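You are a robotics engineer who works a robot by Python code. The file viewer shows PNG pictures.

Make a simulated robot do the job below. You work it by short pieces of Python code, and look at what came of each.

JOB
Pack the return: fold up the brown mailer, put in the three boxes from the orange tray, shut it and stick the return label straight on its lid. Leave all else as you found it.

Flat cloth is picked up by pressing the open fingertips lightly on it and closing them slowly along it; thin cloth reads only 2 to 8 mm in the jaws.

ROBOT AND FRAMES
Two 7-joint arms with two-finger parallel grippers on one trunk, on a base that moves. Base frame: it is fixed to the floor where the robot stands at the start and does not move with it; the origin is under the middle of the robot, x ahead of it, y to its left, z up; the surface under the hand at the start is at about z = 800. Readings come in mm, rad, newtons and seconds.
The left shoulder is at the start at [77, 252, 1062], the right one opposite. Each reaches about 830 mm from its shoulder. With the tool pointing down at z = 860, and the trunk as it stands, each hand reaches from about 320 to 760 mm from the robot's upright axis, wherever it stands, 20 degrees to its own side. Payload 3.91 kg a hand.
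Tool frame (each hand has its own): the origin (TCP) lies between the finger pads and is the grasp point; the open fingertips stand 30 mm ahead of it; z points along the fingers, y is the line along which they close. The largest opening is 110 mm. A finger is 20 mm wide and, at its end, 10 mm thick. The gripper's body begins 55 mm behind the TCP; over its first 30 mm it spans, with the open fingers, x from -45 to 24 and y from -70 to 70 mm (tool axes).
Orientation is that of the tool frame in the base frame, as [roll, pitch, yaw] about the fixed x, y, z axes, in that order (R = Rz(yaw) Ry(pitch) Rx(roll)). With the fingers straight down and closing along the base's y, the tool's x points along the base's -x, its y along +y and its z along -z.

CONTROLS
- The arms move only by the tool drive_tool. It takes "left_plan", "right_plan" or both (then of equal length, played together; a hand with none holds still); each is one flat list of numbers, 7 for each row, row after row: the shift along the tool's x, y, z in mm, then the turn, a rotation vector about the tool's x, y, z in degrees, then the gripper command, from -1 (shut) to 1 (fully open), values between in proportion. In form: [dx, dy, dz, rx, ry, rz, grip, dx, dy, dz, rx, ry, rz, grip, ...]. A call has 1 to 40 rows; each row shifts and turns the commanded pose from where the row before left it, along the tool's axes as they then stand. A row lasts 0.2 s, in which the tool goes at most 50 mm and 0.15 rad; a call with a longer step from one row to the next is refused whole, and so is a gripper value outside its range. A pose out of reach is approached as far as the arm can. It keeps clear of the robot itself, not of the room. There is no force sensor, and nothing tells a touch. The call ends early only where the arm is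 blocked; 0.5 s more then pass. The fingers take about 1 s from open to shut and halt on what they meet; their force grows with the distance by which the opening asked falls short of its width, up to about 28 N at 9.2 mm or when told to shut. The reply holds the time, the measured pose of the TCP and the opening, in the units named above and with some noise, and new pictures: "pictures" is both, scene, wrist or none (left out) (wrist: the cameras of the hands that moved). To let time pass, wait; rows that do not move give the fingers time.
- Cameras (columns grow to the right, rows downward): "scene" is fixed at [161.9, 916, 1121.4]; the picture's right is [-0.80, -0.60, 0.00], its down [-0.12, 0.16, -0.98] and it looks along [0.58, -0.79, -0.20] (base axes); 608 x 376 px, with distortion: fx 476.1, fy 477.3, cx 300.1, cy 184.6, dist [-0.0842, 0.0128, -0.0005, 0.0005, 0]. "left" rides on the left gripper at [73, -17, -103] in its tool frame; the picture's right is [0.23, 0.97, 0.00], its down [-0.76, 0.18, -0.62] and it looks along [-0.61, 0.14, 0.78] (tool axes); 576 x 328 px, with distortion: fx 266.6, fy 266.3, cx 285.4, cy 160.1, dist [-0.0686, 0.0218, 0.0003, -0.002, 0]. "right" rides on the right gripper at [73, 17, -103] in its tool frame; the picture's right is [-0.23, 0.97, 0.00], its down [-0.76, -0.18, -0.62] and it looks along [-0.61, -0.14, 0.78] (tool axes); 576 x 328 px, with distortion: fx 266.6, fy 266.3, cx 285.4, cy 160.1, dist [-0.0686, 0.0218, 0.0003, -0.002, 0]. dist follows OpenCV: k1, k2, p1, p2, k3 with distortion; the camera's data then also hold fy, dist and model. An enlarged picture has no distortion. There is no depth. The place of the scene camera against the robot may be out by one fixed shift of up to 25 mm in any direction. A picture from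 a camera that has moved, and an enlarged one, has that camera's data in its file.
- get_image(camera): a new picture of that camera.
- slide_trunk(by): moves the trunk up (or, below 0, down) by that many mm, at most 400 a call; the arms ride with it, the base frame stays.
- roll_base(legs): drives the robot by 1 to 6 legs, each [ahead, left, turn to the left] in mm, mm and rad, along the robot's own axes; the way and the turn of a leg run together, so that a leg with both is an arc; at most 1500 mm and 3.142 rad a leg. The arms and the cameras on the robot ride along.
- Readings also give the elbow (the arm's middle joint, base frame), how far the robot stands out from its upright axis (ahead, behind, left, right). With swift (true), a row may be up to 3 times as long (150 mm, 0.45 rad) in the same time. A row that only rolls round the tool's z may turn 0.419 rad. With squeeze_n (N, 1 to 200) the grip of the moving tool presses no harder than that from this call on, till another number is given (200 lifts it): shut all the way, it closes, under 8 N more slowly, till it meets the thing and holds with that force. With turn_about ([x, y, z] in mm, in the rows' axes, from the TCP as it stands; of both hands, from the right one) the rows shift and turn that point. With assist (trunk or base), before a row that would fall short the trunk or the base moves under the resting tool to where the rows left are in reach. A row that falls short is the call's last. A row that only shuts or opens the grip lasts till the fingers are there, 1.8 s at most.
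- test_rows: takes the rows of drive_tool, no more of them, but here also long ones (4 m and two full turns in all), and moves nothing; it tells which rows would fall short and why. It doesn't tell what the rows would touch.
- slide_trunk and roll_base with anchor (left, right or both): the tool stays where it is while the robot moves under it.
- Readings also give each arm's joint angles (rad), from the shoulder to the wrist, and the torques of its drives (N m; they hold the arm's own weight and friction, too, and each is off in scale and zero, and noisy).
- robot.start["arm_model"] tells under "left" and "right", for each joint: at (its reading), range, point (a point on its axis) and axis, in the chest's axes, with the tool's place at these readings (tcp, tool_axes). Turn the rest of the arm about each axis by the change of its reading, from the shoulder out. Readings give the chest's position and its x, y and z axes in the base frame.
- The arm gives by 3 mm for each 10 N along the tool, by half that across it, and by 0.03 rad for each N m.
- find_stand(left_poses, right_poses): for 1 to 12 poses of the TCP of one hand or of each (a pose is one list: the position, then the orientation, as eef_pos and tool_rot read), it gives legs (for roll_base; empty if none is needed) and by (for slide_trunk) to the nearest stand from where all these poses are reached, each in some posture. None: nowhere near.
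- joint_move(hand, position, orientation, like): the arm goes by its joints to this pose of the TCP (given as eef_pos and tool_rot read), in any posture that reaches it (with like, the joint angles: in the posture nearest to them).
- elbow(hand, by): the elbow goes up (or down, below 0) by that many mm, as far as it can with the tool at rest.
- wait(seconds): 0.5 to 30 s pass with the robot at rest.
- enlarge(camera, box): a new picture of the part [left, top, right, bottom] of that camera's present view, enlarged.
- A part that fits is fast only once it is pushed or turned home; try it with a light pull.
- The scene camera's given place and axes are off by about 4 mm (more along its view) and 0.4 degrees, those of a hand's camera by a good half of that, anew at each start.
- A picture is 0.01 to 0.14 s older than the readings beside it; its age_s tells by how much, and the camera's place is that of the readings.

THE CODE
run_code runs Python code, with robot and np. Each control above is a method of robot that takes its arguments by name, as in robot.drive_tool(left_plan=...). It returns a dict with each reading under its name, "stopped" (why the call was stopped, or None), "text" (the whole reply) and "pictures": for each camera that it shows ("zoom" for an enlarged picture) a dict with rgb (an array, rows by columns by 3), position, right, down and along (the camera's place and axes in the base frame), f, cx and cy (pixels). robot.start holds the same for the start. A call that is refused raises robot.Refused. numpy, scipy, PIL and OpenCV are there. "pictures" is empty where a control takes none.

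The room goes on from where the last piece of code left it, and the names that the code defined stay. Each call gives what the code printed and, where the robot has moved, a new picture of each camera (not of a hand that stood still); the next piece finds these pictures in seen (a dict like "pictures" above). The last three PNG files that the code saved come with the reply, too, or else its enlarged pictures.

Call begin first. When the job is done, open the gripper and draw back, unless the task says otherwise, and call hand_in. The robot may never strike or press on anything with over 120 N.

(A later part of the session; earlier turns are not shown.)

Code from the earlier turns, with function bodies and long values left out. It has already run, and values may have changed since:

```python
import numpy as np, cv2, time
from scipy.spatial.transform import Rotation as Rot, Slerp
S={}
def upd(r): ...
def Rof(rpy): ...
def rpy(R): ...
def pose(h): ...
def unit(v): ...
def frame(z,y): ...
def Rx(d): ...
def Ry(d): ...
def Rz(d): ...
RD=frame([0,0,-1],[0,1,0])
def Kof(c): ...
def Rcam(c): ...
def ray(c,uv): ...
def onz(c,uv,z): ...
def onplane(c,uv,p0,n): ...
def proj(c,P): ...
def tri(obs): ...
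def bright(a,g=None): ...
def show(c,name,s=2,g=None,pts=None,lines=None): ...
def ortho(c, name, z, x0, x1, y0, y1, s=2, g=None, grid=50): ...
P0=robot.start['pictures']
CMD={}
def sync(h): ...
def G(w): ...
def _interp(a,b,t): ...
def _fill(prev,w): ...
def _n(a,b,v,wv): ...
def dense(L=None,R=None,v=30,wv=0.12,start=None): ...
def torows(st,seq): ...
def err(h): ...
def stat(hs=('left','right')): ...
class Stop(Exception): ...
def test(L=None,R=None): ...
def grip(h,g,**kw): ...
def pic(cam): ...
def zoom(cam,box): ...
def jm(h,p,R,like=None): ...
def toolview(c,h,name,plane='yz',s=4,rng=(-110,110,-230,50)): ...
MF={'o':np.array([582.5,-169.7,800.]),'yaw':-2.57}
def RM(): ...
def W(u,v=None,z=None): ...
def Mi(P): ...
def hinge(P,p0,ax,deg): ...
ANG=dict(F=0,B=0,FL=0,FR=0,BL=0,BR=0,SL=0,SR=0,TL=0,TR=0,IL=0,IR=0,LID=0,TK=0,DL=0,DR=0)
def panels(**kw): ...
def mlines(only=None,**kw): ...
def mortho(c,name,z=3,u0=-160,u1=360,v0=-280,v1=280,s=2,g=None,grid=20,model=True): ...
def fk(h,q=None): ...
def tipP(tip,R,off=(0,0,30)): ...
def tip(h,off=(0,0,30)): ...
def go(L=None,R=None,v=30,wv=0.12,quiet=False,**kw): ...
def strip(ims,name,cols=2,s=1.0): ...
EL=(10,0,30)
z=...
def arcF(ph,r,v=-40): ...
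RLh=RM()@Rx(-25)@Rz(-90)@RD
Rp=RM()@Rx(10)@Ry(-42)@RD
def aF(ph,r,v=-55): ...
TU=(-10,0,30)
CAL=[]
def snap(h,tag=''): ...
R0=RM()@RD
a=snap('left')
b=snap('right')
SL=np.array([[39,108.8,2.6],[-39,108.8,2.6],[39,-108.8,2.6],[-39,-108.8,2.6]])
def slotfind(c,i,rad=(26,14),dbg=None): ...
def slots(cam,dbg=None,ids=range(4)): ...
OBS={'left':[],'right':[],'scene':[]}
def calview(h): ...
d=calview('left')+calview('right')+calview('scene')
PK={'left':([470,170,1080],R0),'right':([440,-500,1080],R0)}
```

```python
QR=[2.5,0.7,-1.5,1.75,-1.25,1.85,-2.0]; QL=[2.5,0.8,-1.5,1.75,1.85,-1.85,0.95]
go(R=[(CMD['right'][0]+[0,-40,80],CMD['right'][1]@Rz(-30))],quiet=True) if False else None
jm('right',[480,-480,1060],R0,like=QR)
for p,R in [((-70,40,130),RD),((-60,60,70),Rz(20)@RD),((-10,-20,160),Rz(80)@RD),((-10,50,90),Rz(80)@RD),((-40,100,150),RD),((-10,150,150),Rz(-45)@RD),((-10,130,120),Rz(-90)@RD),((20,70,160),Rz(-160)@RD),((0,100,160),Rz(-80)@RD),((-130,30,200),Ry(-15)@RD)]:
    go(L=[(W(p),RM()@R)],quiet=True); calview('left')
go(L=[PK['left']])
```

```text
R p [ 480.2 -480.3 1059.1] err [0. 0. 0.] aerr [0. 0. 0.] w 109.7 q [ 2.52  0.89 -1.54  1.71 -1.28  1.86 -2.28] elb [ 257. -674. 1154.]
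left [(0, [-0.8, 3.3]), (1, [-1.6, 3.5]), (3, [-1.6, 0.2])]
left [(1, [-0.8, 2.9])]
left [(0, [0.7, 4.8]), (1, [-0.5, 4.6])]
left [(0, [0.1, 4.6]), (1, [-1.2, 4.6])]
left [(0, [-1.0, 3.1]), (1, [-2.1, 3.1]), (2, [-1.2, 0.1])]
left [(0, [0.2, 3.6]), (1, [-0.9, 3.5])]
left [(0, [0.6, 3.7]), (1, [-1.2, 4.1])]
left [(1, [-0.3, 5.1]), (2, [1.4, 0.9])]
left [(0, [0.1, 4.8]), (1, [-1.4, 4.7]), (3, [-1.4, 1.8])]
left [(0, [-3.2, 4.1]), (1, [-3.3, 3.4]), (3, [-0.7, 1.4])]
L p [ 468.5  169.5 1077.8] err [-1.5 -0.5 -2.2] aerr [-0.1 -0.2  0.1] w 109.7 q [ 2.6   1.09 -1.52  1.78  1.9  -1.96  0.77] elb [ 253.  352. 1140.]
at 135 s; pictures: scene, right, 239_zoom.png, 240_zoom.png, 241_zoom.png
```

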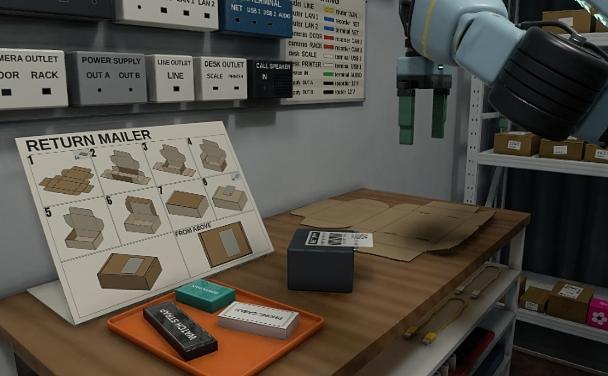

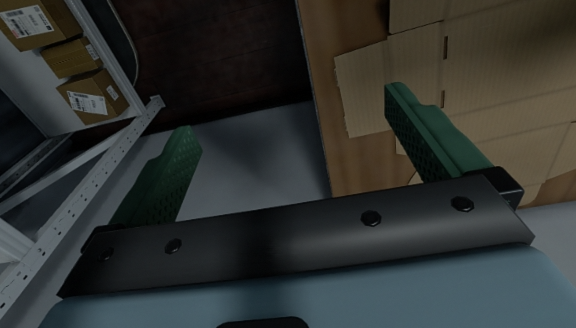

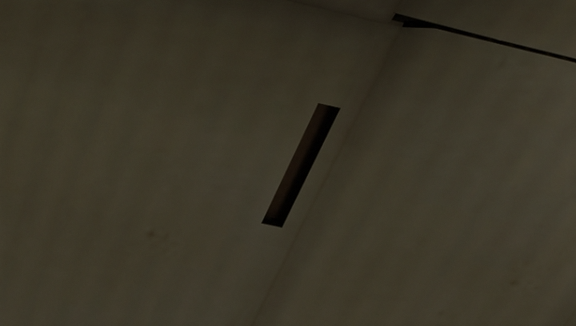

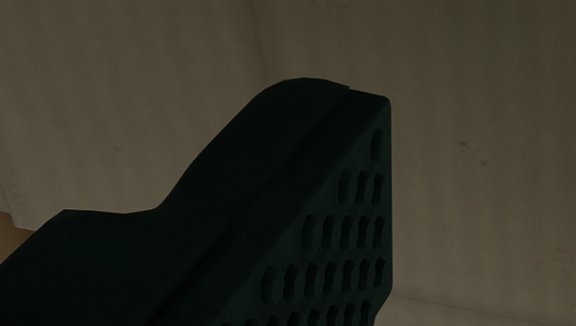

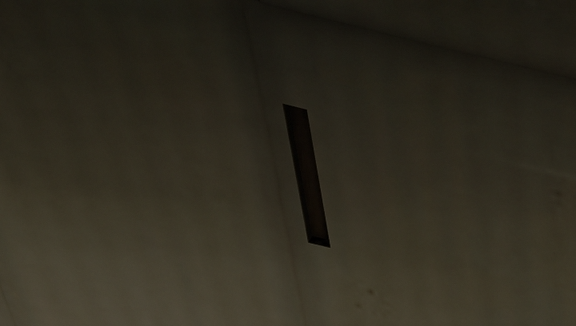

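```python
from scipy.optimize import least_squares
def resid(x):
    r=[]; o=np.array([x[12],x[13],800]); Rm=Rz(x[14])
    Xs=o+(SL*np.array([x[15],x[16],1]))@Rm.T
    for k,h in enumerate(('left','right')):
        dR=Rot.from_rotvec(np.radians(x[6*k:6*k+3])).as_matrix(); dt=x[6*k+3:6*k+6]
        for i,d,p,Rc,_ in OBS[h]:
            pp=p+Rc@dt; v=Rc@dR@d; e=(Xs[i]-pp); e=e-v*(v@e); r+=list(e/0.3)
        r+=list(x[6*k:6*k+3]/0.4)+list(dt/3)
    return np.array(r)
x0=np.r_[np.zeros(12),MF['o'][:2],MF['yaw'],1,1]
sol=least_squares(resid,x0); x=sol.x
print(x[:6],x[6:12],x[12:15],39*x[15],108.8*x[16],'rms',np.sqrt(np.mean(sol.fun**2))*.3, np.abs(sol.fun).max()*.3)
print(np.sqrt(np.diag(np.linalg.inv(sol.jac.T@sol.jac))))
```

```text
[-0.47  0.01 -0.09  0.08 -2.31  2.47] [ 0.6   0.2  -0.19 -0.36  1.62 -1.27] [ 593.44 -167.6     1.28] 39.17756223422232 109.68374242053501 rms 0.460090921166605 1.312807976107479
[0.06 0.06 0.05 0.3  0.33 0.33 0.07 0.07 0.06 0.37 0.35 0.4  0.07 0.07 0.05 0.   0.  ]
at 135 s; pictures: none, as the robot has not moved
```

```python
CORR={'left':x[:6].copy(),'right':x[6:12].copy(),'scene':np.zeros(6)}
def fix(c,cam):
    c=dict(c); Rc=Rcam(c); k=CORR[cam]
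    c['raw']=(np.array(c['position']),Rc)
    c['position']=np.array(c['position'])+Rc@k[3:]
    Rn=Rc@Rot.from_rotvec(np.radians(k[:3])).as_matrix()
    c['right'],c['down'],c['along']=Rn.T; c['cam']=cam
    return c
def pic(cam): return fix(robot.get_image(camera=cam)['pictures'][cam],cam)
def zoom(cam,box): return fix(robot.enlarge(camera=cam,box=[int(b) for b in box])['pictures']['zoom'],cam)
MF['o']=np.array([x[12],x[13],800.]); MF['yaw']=x[14]; SL=SL*np.array([x[15],x[16],1])
Rs=Rcam(P0['scene']); CORR['scene'][3:]=np.array([2.6,2,15])@Rs
sc=zoom('scene',[375,190,485,258]); show(sc,'a.png',lines=mlines(F=20),pts=W(SL))
mortho(sc,'b.png',z=2.6,u0=-100,u1=100,v0=-160,v1=160,s=3)
a=pic('left'); mortho(fix(CAL[0],'left'),'c.png',z=2.6,u1=200)
```

```text
at 135 s; pictures: a.png, b.png, c.png
```

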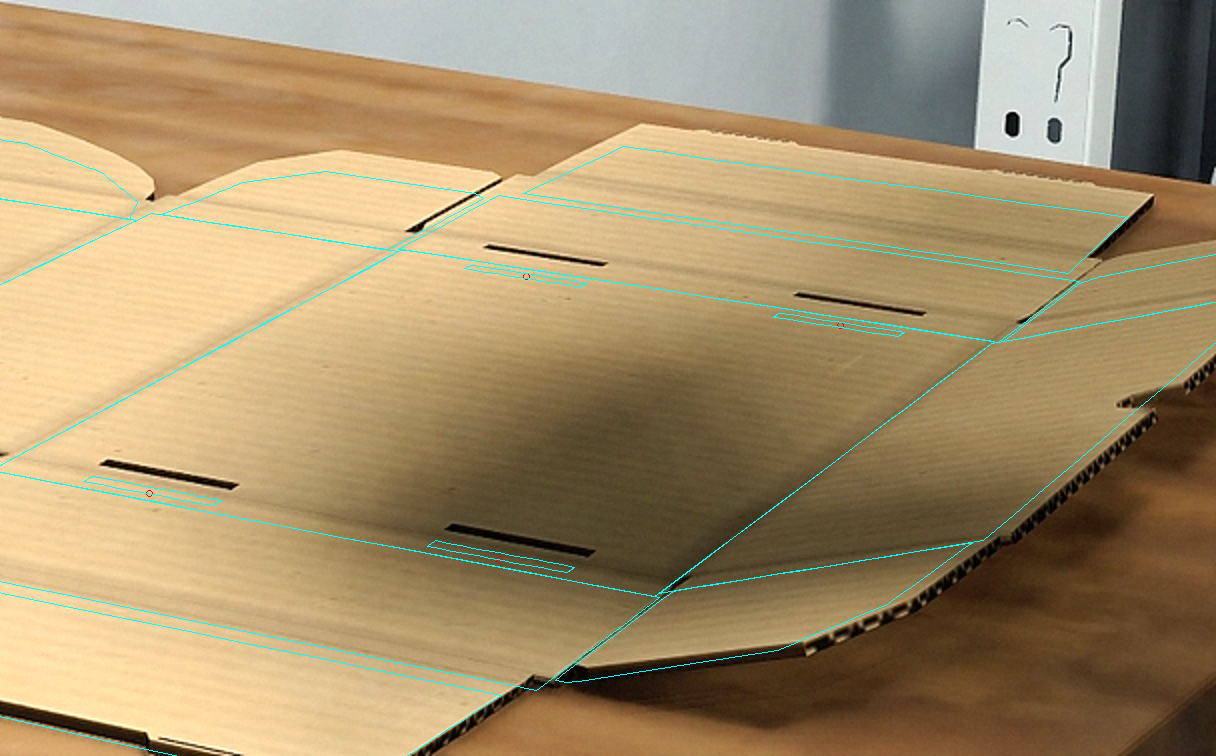

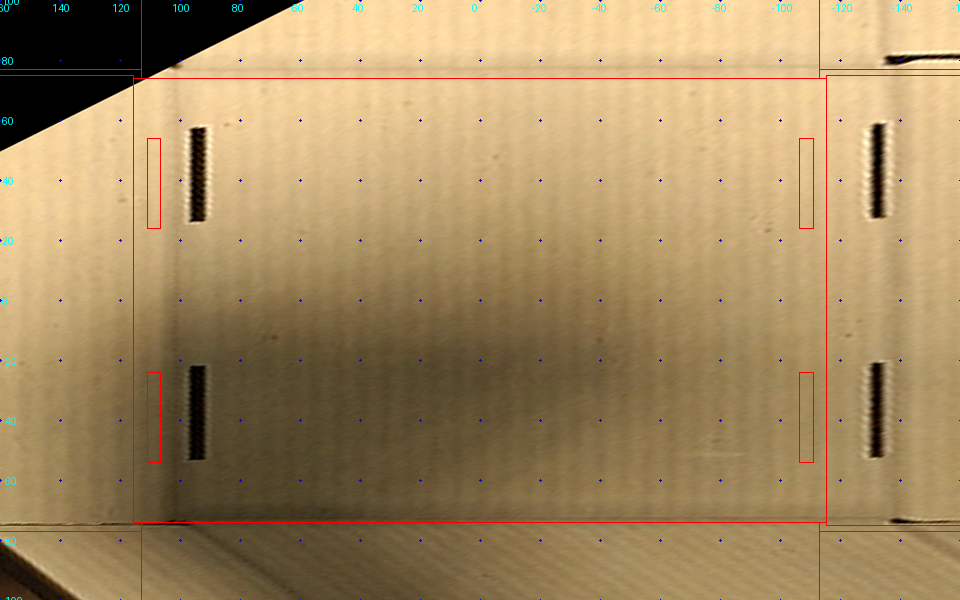

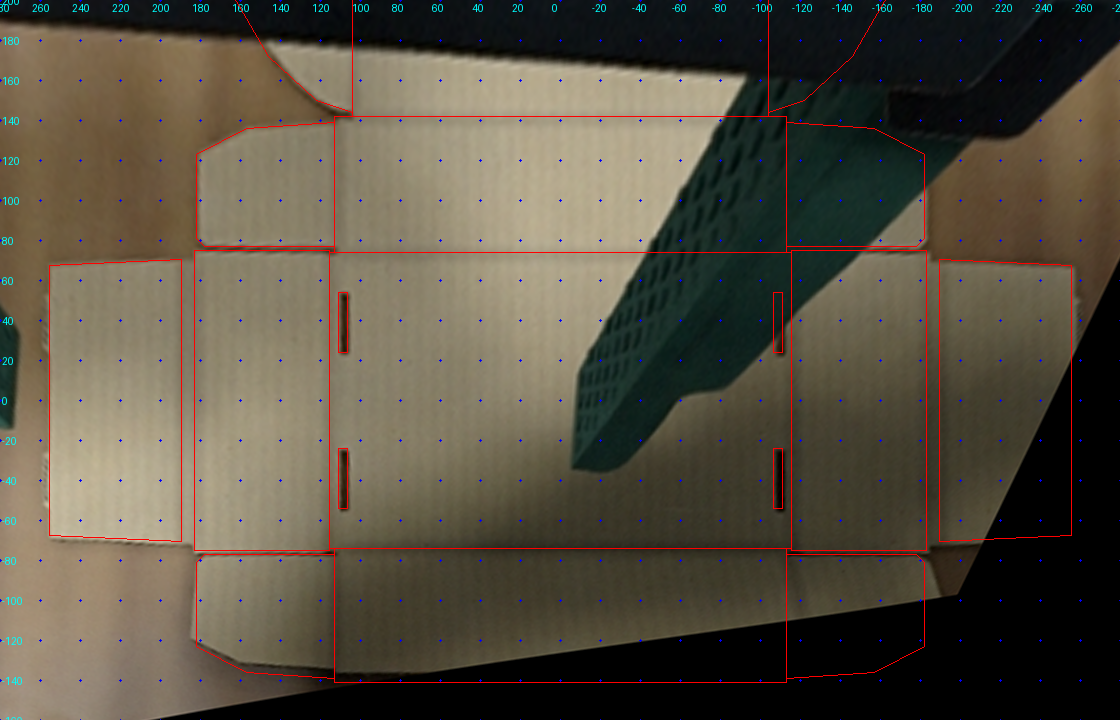

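```python
p0s,Rs=sc['raw']; rawc=dict(sc); rawc['position']=p0s; rawc['right'],rawc['down'],rawc['along']=Rs.T
def px(uv,s=2): return (np.array(uv,float)+.5)/s-.5
rays=list(ray(rawc,px([(169,475),(520,540),(546,255),(860,304)]))); Xs=list(W(SL))
R1=Rz(-52.3)@RD; p1=np.array([560.4,399.5,1040.7])
rays.append(unit(p1+R1@[0,-3.7,45.3]-p0s)); Xs.append(p1+R1@[-10 if (R1[:,0]@(p0s-p1))<0 else 10,0,30])
def rs(k):
    r=[]; dR=Rot.from_rotvec(np.radians(k[:3])).as_matrix()
    for v,X in zip(rays,Xs):
        v=Rs@dR@Rs.T@v; e=X-(p0s+Rs@k[3:]); r+=list((e-v*(v@e))/0.4)
    return np.r_[r,k[:3]/0.4,k[3:]/15]
so=least_squares(rs,np.zeros(6)); print(so.x,so.fun); CORR['scene']=so.x
# refine model scale a little
src=open('lib3.py').read()
src=src.replace("def P(l,s=1): return np.array([[a,b*s,z] for a,b in l],float)","def P(l,s=1): return np.array([[a,b*s,z] for a,b in l],float)").replace("z=3.0; out","z=2.6; out").replace("HZ=3.0","HZ=1.3")
mf=dict(MF); exec(src); MF.update(mf)
sc=zoom('scene',[410,190,520,258]); show(sc,'a.png',lines=mlines(F=18),pts=W(SL))
show(fix(CAL[1],'right'),'b.png',lines=mlines(F=18))
```

```text
[ -0.17  -0.27   0.33  -0.79 -14.89  -0.84] [ 0.61  0.39 -0.29  0.42  0.19 -0.08 -0.07  0.07 -0.36 -0.64 -0.38  0.59 -0.32 -0.28  0.15 -0.42 -0.67  0.82 -0.05 -0.99 -0.06]
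at 135 s; pictures: a.png, b.png
```

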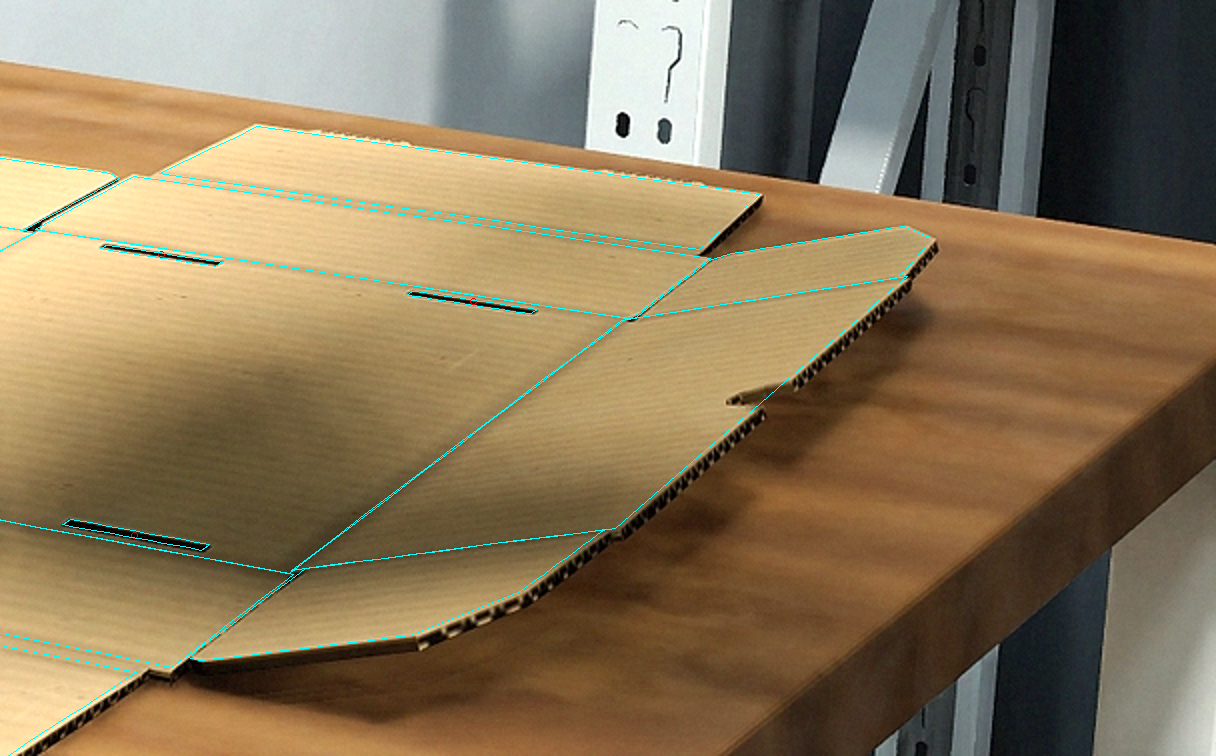

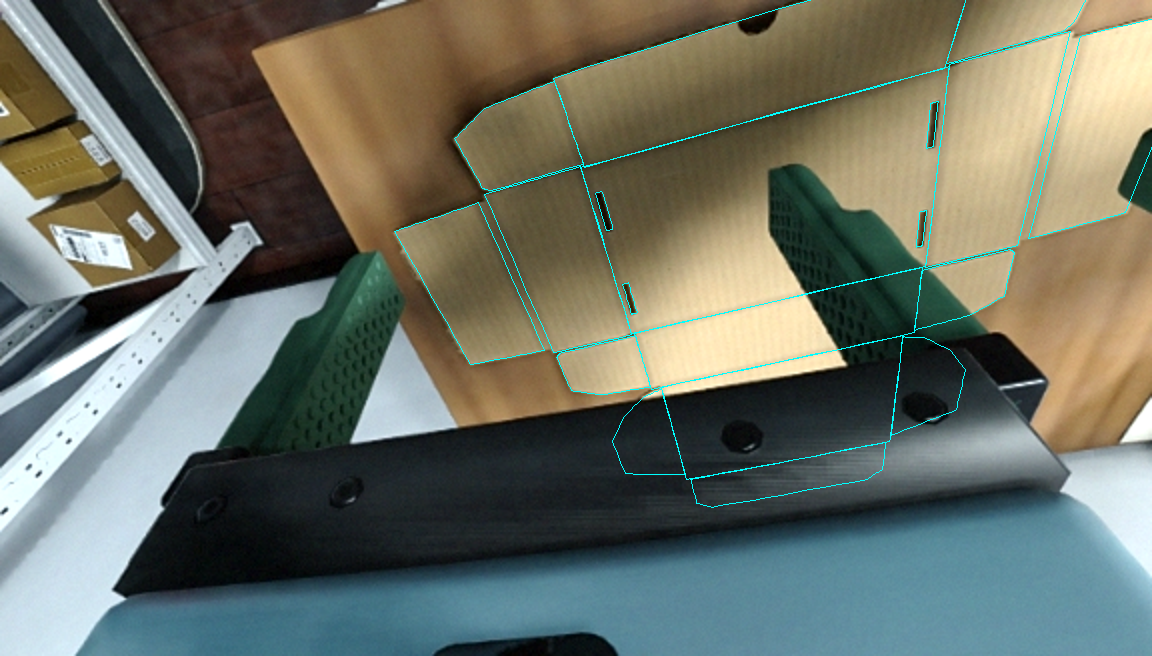

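```python
def recal(h):
    # take the mean of a few tiny moves to re-centre the believed command
    es=[];rs_=[]
    for dz in (3,-3,3,-3):
        go(**{h[0].upper():[(CMD[h][0]+[0,0,dz],None,None)]},quiet=True); e,a=err(h); es.append(e); rs_.append(a)
    e=np.mean(es,0); a=np.mean(rs_,0); CMD[h][0]=CMD[h][0]+e; CMD[h][1]=Rot.from_rotvec(np.radians(a)).as_matrix()@CMD[h][1]
    print('recal',h,np.round(e,1),np.round(a,2))
def locate(cams=('left','right'),upd_=True,big=False):
    ob=[]
    for h in cams: ob+=slots(h)
    if len(ob)<2: print('too few slots',len(ob)); return
    A=np.array([SL[o[0],:2] for o in ob]); B=np.array([o[4][:2] for o in ob])
    f=lambda k:((A@Rz(k[2])[:2,:2].T+k[:2])-B).ravel()
    so=least_squares(f,np.r_[MF['o'][:2],MF['yaw']])
    print('locate',[o[0] for o in ob],'shift',np.round(Mi(np.r_[so.x[:2],800])[:2],1),'dyaw',round(so.x[2]-MF['yaw'],2),'->',np.round(so.x,1),'res',np.round(np.abs(so.fun).max(),1))
    if upd_: MF['o']=np.r_[so.x[:2],800.]; MF['yaw']=so.x[2]
recal('right')
Rd=RM()@RD
go(L=[(tipP(W(0,10,60),Rd),Rd,1)]); recal('left')
go(L=[(tipP(W(0,10,10),Rd),Rd,1),(tipP(W(0,10,-3.5),Rd),Rd,1)],v=12)
MF['o']=np.array([540,-172,800.]); MF['yaw']=-2.6; Rd=RM()@RD
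go(L=[(tipP(W(-1,10,-3.5),Rd),Rd,1)],v=8)
go(L=[(tipP(W(0,10,40),Rd),Rd,1),(W(-90,60,170),Rd,1)],v=20)
locate(('left',))
```

```text
recal right [-0.6 -0.2  0.1] [-0.03  0.07 -0.07]
L p [ 594.  -156.5  887.8] err [ 0.8  1.1 -2.2] aerr [-0.   0.3  0. ] w 109.7 q [ 2.24  0.17 -1.7   1.17  1.72 -1.51  1.06] elb [ 412.   93. 1094.]
recal left [ 0.9 -0.7 -0.6] [-0.1   0.23  0.02]
L p [ 593.8 -156.4  833.7] err [0.6 1.2 7.2] aerr [ 0.  -0.3  0.1] w 109.2 q [ 2.14  0.17 -1.72  1.17  1.64 -1.44  1.07] elb [ 414.   90. 1060.]
L p [ 540.9 -160.5  831.9] err [1.4 1.5 5.4] aerr [ 0.  -0.7  0.6] w 109.2 q [ 2.15  0.24 -1.72  1.44  1.6  -1.43  1.2 ] elb [ 412.  119. 1063.]
L p [ 451.2 -107.7  968.8] err [-1.6  0.3 -1.2] aerr [ 0.2 -0.2  0.4] w 109.5 q [ 2.4   0.48 -1.59  1.88  1.82 -1.6   1.41] elb [ 384.  192. 1142.]
too few slots 0
at 148 s; pictures: scene, left, 261_zoom.png, 262_zoom.png, 263_zoom.png
```

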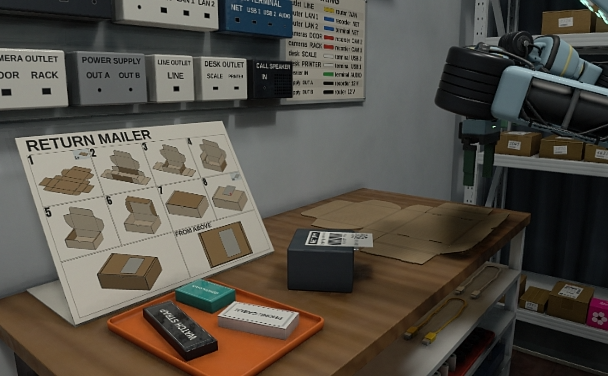

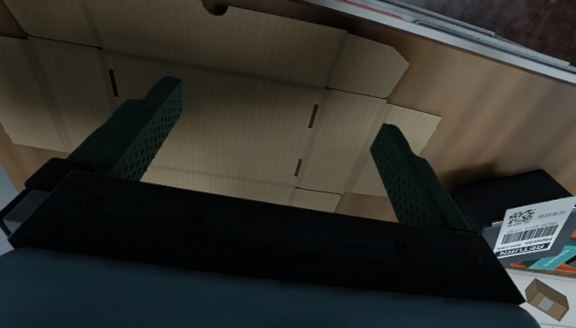

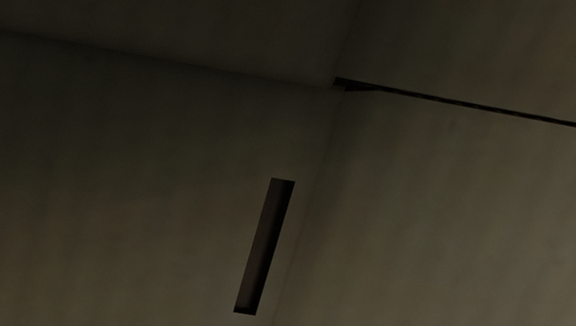

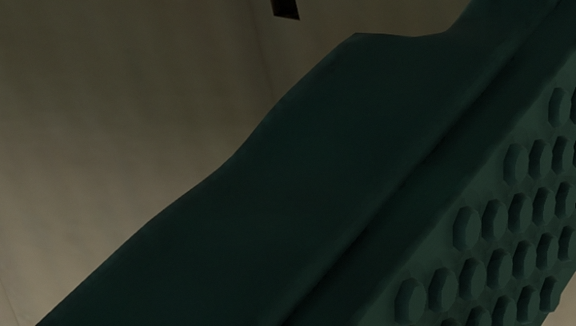

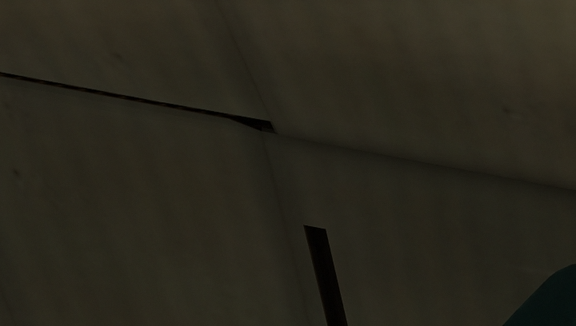

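```python
a=pic('left'); mortho(a,'a.png',z=2.6,u1=200)
```

```text
at 148 s; pictures: a.png
```

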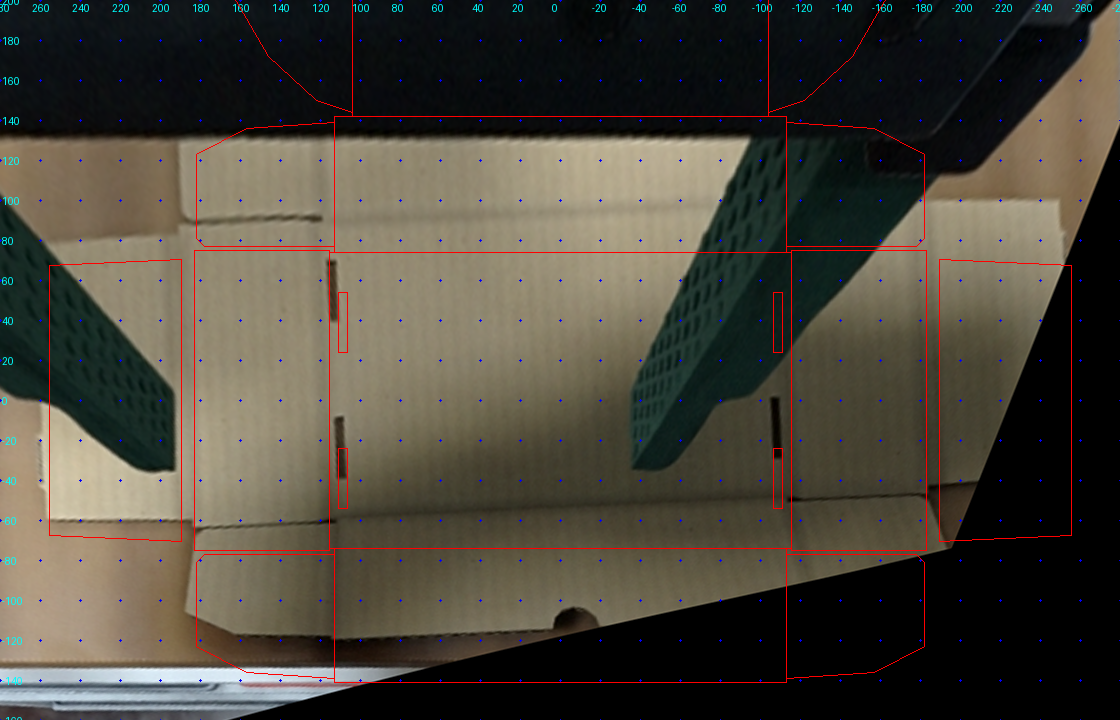

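```python
MF['o']=W(20.5,2.5,0); MF['yaw']+=2.6
locate(('left',))
def holdL(u,v,w=65,lean=25,dz=-6,yaw=-90):
    R=RM()@Rx(-lean)@Rz(yaw)@RD; E=(10,0,30)
    go(L=[(tipP(W(u,v,110),R,E),R,G(w)),(tipP(W(u,v,15),R,E),R,G(w))],quiet=True)
    go(L=[(tipP(W(u,v,dz),R,E),R,G(w))],v=10)
holdL(28,55)
TH=35
Rp=RM()@Ry(-TH)@RD
def Tpath(ph,d,v=-45,th=TH,L=67.5):
    a=np.radians(ph); f=np.array([-np.cos(a),0,np.sin(a)]); n=np.array([-np.sin(a),0,-np.cos(a)])
    H=np.array([-74,v,1.3])+1.3*n
    if ph<=90-th: return W(H+L*f+d*np.array([np.sin(np.radians(th)),0,-np.cos(np.radians(th))]))
    return W(H+(L-d)*f)
print(Mi(Tpath(18,7)))
go(R=[(tipP(W(-165,-60,120),Rp,TU),Rp,-1),(tipP(W(-155,-45,30),Rp,TU),Rp,-1)])
go(R=[(tipP(W(-140,-45,14),Rp,TU),Rp,-1)],v=8)
print(Mi(tip('right',TU)))
show(zoom('scene',[430,180,540,258]),'a.png',lines=mlines(F=18))
```

```text
locate [0, 1, 3] shift [0.4 0.7] dyaw -0.02 -> [ 561.  -169.7   -0. ] res 0.5
L p [ 589.9 -109.6  834.2] err [0.9 1.5 8.8] aerr [-0.2 -0.2  0.3] w 64.9 q [ 1.95  0.51 -1.46  1.42  1.68 -1.21 -0.67] elb [ 386.  206. 1013.]
[-134.58  -45.     15.19]
R p [ 378.7 -214.9  849.7] err [-1.9 -0.2  0.9] aerr [-0.1  0.1  0.3] w 0.0 q [ 2.26  0.24 -1.87  2.34 -2.2   1.61 -1.02] elb [ 381. -487. 1089.]
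R p [ 395.1 -214.2  832.7] err [-0.5  0.5 -0.1] aerr [-0.3  0.2  0.2] w 0.0 q [ 2.23  0.25 -1.9   2.29 -2.25  1.56 -1.06] elb [ 383. -493. 1083.]
[-140.57  -44.52   13.76]
at 159 s; pictures: scene, right, left, a.png
```

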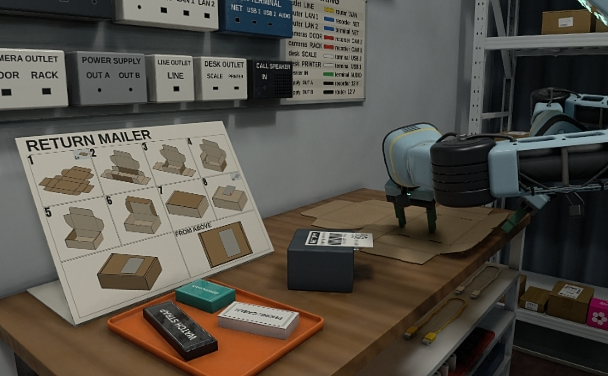

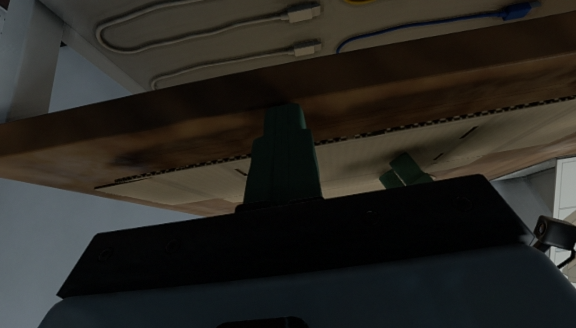

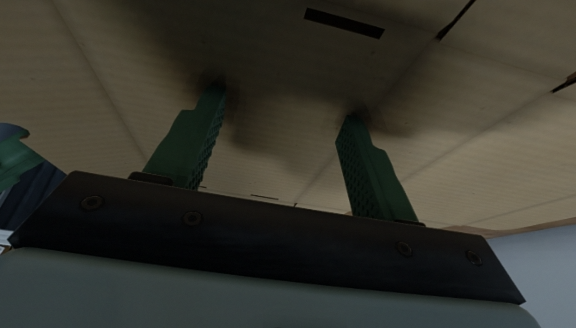

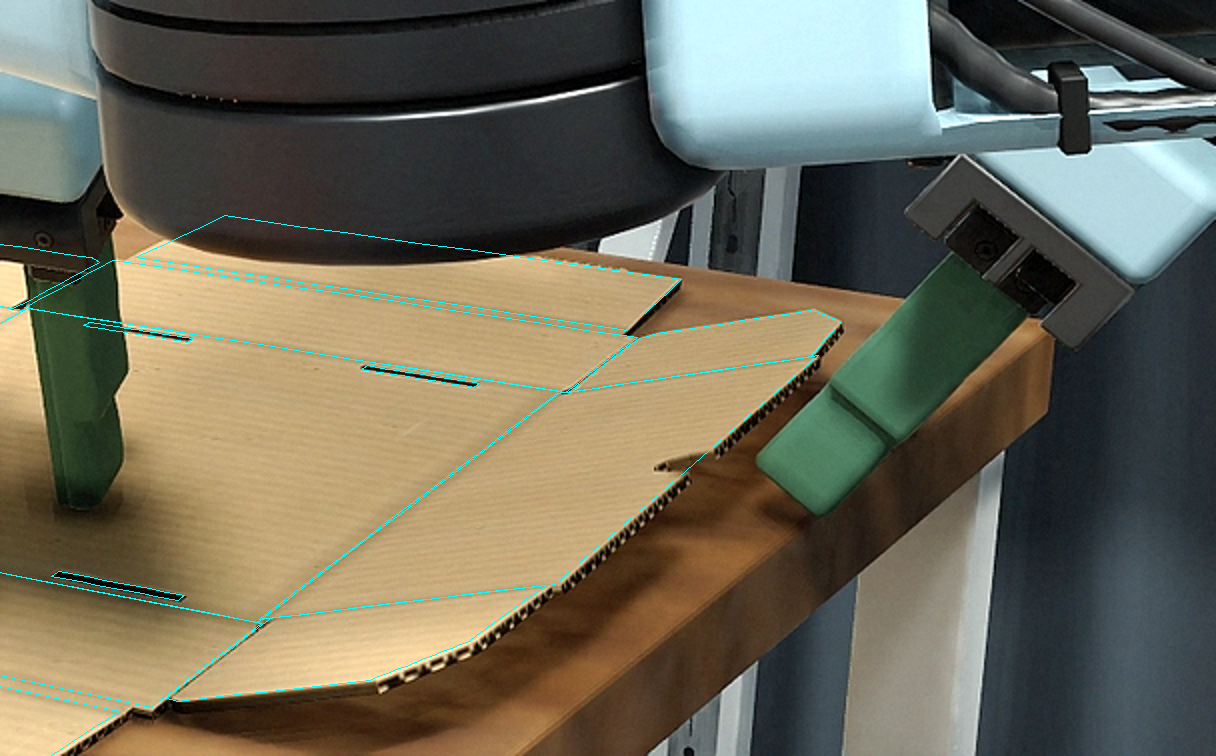

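```python
go(R=[(tipP(W(-132.5,-45,14),Rp,TU),Rp,-1)]+[(tipP(Tpath(p,d,L=65),Rp,TU),Rp,-1) for p,d in [(22,9),(27,10),(33,11),(39,12),(45,13),(50,14)]],v=6)
print(Mi(tip('right',TU)),S['right_joint torques'])
show(zoom('scene',[420,170,540,258]),'a.png',lines=mlines(F=50))
```

```text
R p [ 425.1 -214.9  857.6] err [-1.7 -0.2 -0. ] aerr [-0.3  0.4  0.2] w 0.0 q [ 2.28  0.29 -1.85  2.22 -2.18  1.51 -1.17] elb [ 377. -504. 1102.]
[-110.62  -45.21   38.59] [16.98, 3.25, 8.08, -0.52, -1.38, 0.34, -0.22]
at 161 s; pictures: scene, right, a.png
```

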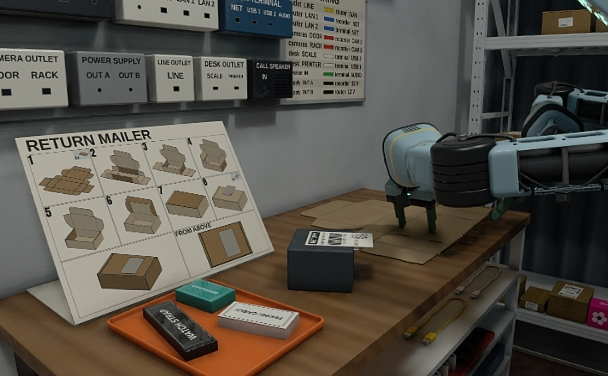

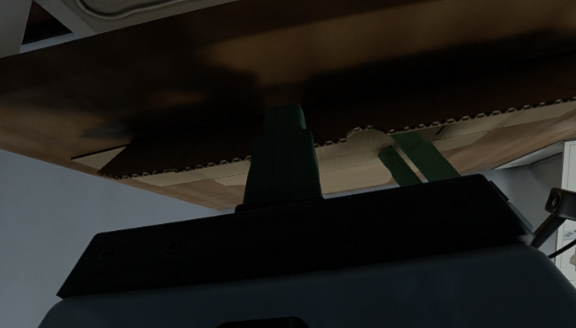

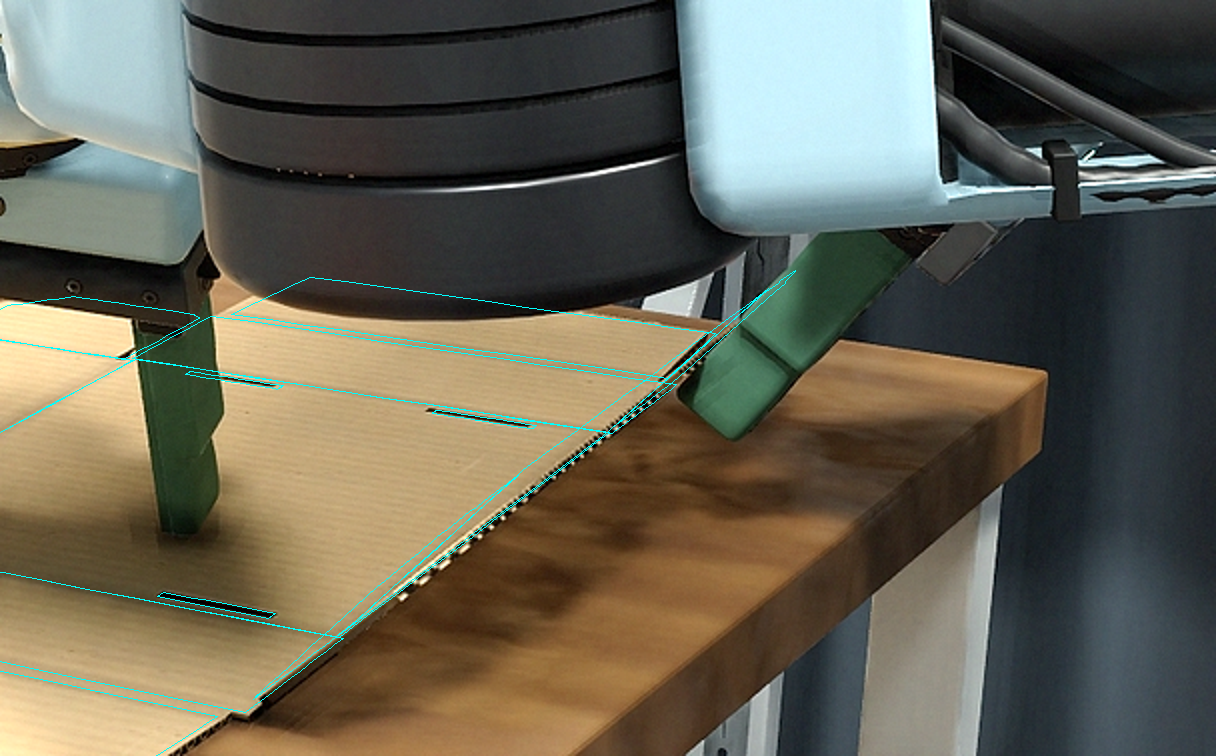

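```python
from scipy.ndimage import map_coordinates, gaussian_filter
def escore(c,segs):
    if '_g' not in c:
        g=np.log(c['rgb'].astype(float)+12)
        c['_g']=[(gaussian_filter(g[...,k],1.2,order=(0,1)),gaussian_filter(g[...,k],1.2,order=(1,0))) for k in (0,2)]
    tot=0
    for a,b in segs:
        n=max(4,int(np.linalg.norm(b-a)/3)); q=proj(c,np.linspace(a,b,n)); ok=np.isfinite(q).all(1)
        if ok.sum()<3: continue
        q=q[ok]; t=q[-1]-q[0]; t=t/(np.linalg.norm(t)+1e-9)
        val=0
        for gx,gy in c['_g']:
            val=val+np.abs(map_coordinates(gx,q[:,::-1].T,order=1)*-t[1]+map_coordinates(gy,q[:,::-1].T,order=1)*t[0])
        tot+=np.minimum(val,0.25).sum()
    return tot
def fitang(cs,key,lo,hi,pan=None,step=0.5,setit=True):
    if isinstance(cs,dict): cs=[cs]
    pan=pan or [key]; A=np.arange(lo,hi+.01,step); sc=[]
    for a in A:
        L=mlines(only=pan,**{key:a}); sc.append(sum(escore(c,L) for c in cs))
    sc=np.array(sc); b=A[sc.argmax()]
    print('fit',key,b,'score',round(sc.max(),1),'median',round(np.median(sc),1))
    if setit: ANG[key]=float(b)
    return b
go(R=[(tipP(Tpath(p,14),Rp,TU),Rp,-1) for p in (57,64,71,78,84,90)],v=7)
print(Mi(tip('right',TU)),S['right_joint torques'])
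s1=zoom('scene',[400,170,520,258]); r1=pic('right'); fitang([s1,r1],'F',70,110,['F','FL','FR'])
show(s1,'a.png',lines=mlines())
go(R=[(tipP(Tpath(p,14),Rp,TU),Rp,-1) for p in (80,70,60,50,42)],v=7)
s2=zoom('scene',[400,170,520,258]); r2=pic('right'); fitang([s2,r2],'F',35,95,['F','FL','FR'])
show(s2,'b.png',lines=mlines());show(r2,'c.png',lines=mlines())
```

```text
R p [ 458.7 -214.6  875.9] err [-1.6  0.1  2.3] aerr [-0.1  0.4  0.2] w 0.0 q [ 2.31  0.31 -1.82  2.13 -2.13  1.46 -1.28] elb [ 376. -510. 1108.]
[-77.02 -44.86  56.89] [17.42, 2.95, 8.22, -1.14, -1.4, 0.37, -0.12]
fit F 89.5 score 60.4 median 52.8
R p [ 418.8 -215.2  853.4] err [ 0.2 -0.5  0.5] aerr [-0.1  0.2  0.3] w 0.0 q [ 2.29  0.28 -1.86  2.24 -2.18  1.52 -1.14] elb [ 380. -505. 1099.]
fit F 51.0 score 89.5 median 46.5
at 165 s; pictures: scene, right, a.png, b.png, c.png
```

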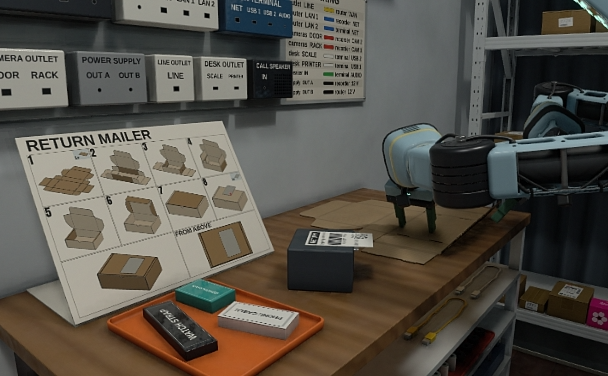

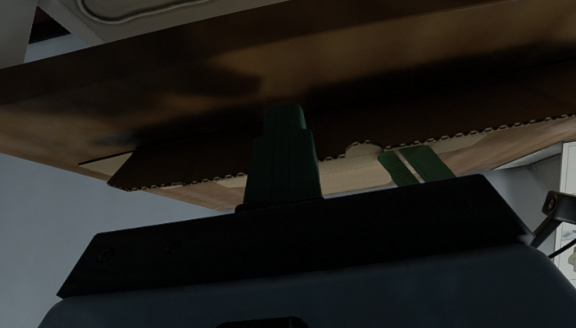

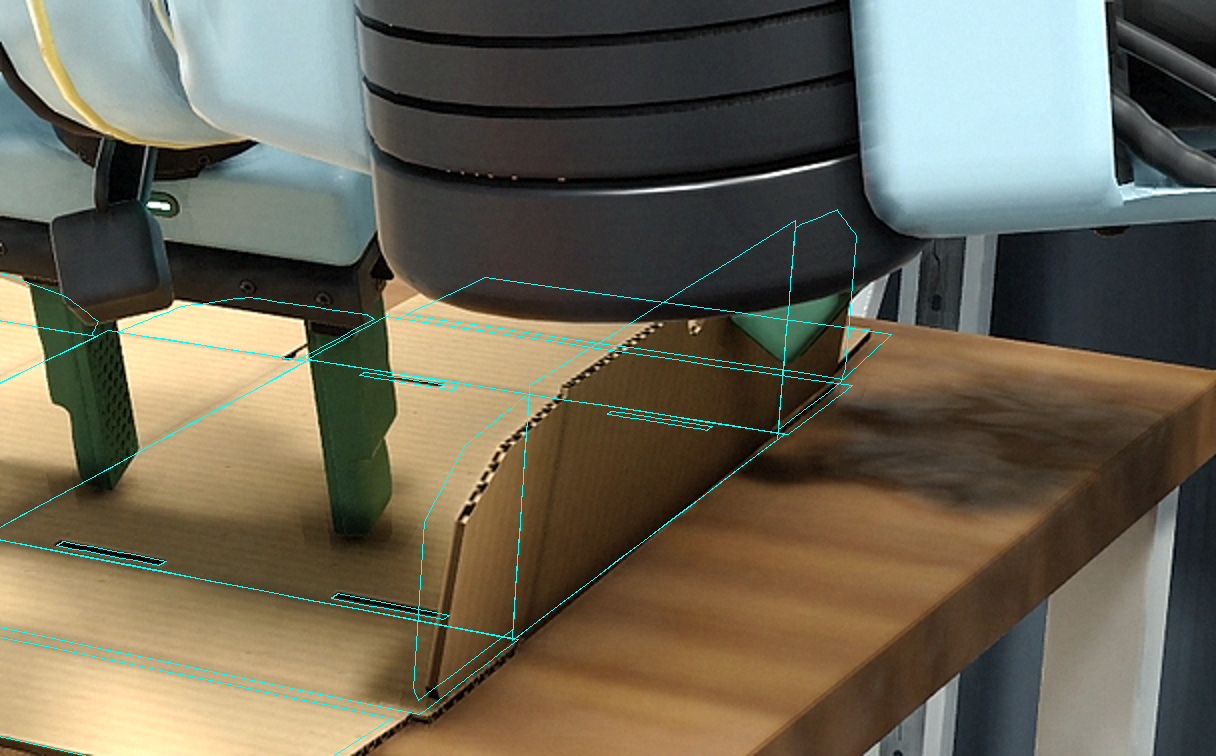

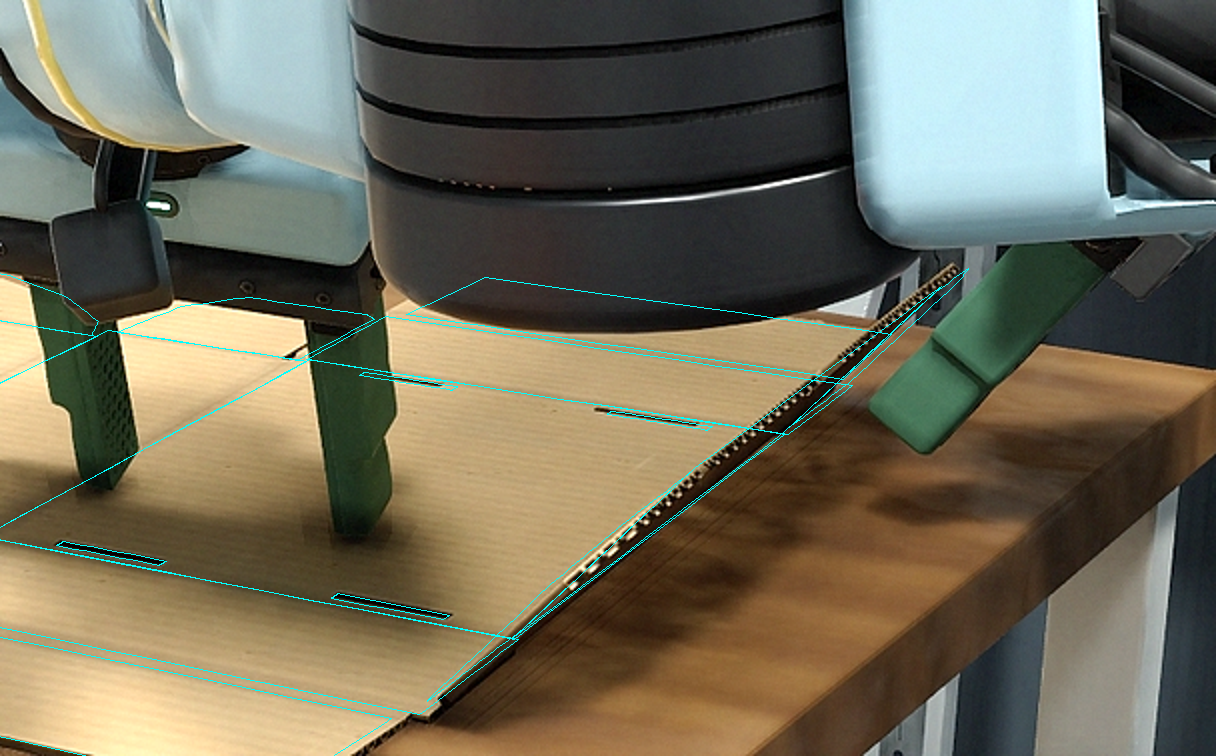

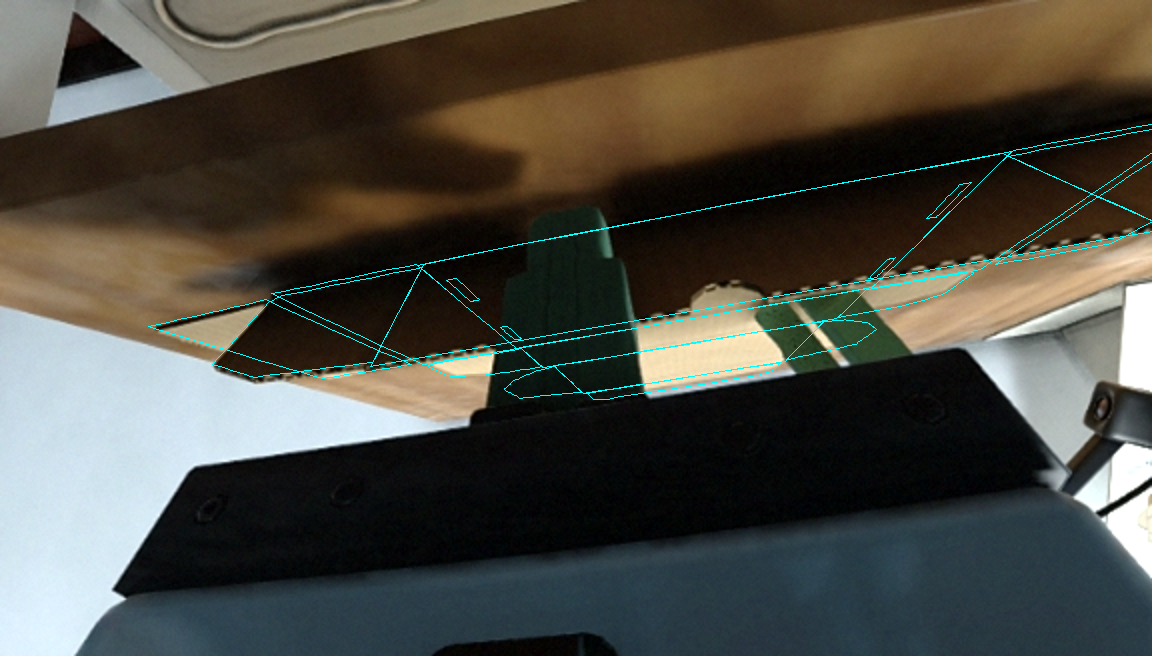

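```python
def up(h,dz=70):
    go(**{h[0].upper():[(CMD[h][0]+[0,0,dz],None,None)]},quiet=True,v=20)
go(R=[(tipP(W(-150,-45,40),Rp,TU),Rp,-1),(tipP(W(-160,-60,130),Rp,TU),Rp,-1)],quiet=True,v=20)
up('left',100)
R0=RM()@RD
go(L=[(W(-100,110,200),R0,1)],R=[(W(-100,-110,200),R0,1)])
r=upd(robot.roll_base(legs=[[45,0,0.0]])); sync('left'); sync('right'); print(r['stopped'],S['robot x, y, heading'],S['stands out'])
go(L=[(W(-80,110,200),R0,1)],R=[(W(-80,-110,200),R0,1)],quiet=True)
recal('left');recal('right')
locate()
a=pic('left');b=pic('right'); fitang([a,b],'F',40,65,['F','FL','FR']); show(b,'a.png',lines=mlines())
```

```text
L p [ 459.7  -59.4 1000.5] err [-1.4  0.3  0.5] aerr [ 0.4 -0.2  0.3] w 109.7 q [ 2.44  0.6  -1.55  1.89  1.86 -1.68  1.36] elb [ 365.  234. 1146.]
R p [ 461.8 -279.9  999.6] err [ 0.8 -0.2 -0.4] aerr [-0.   0.1  0.4] w 109.6 q [ 2.4   0.48 -1.5   1.78 -1.3   1.7  -1.86] elb [ 349. -563. 1144.]
None [36.3, -171.9, -0.048] [522.0, 311.0, 478.0, 439.0]
recal left [-0.6  0.1 -1.1] [-0.03  0.06 -0.24]
recal right [-1.5 -0.5  1.2] [-0.03  0.06  0.29]
locate [0, 1, 2, 3, 0, 1, 2, 3] shift [ 1.9 -1.6] dyaw 1.24 -> [ 562.9 -171.3    1.2] res 1.6
fit F 50.5 score 40.4 median 20.6
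at 180 s; pictures: scene, right, left, a.png
```

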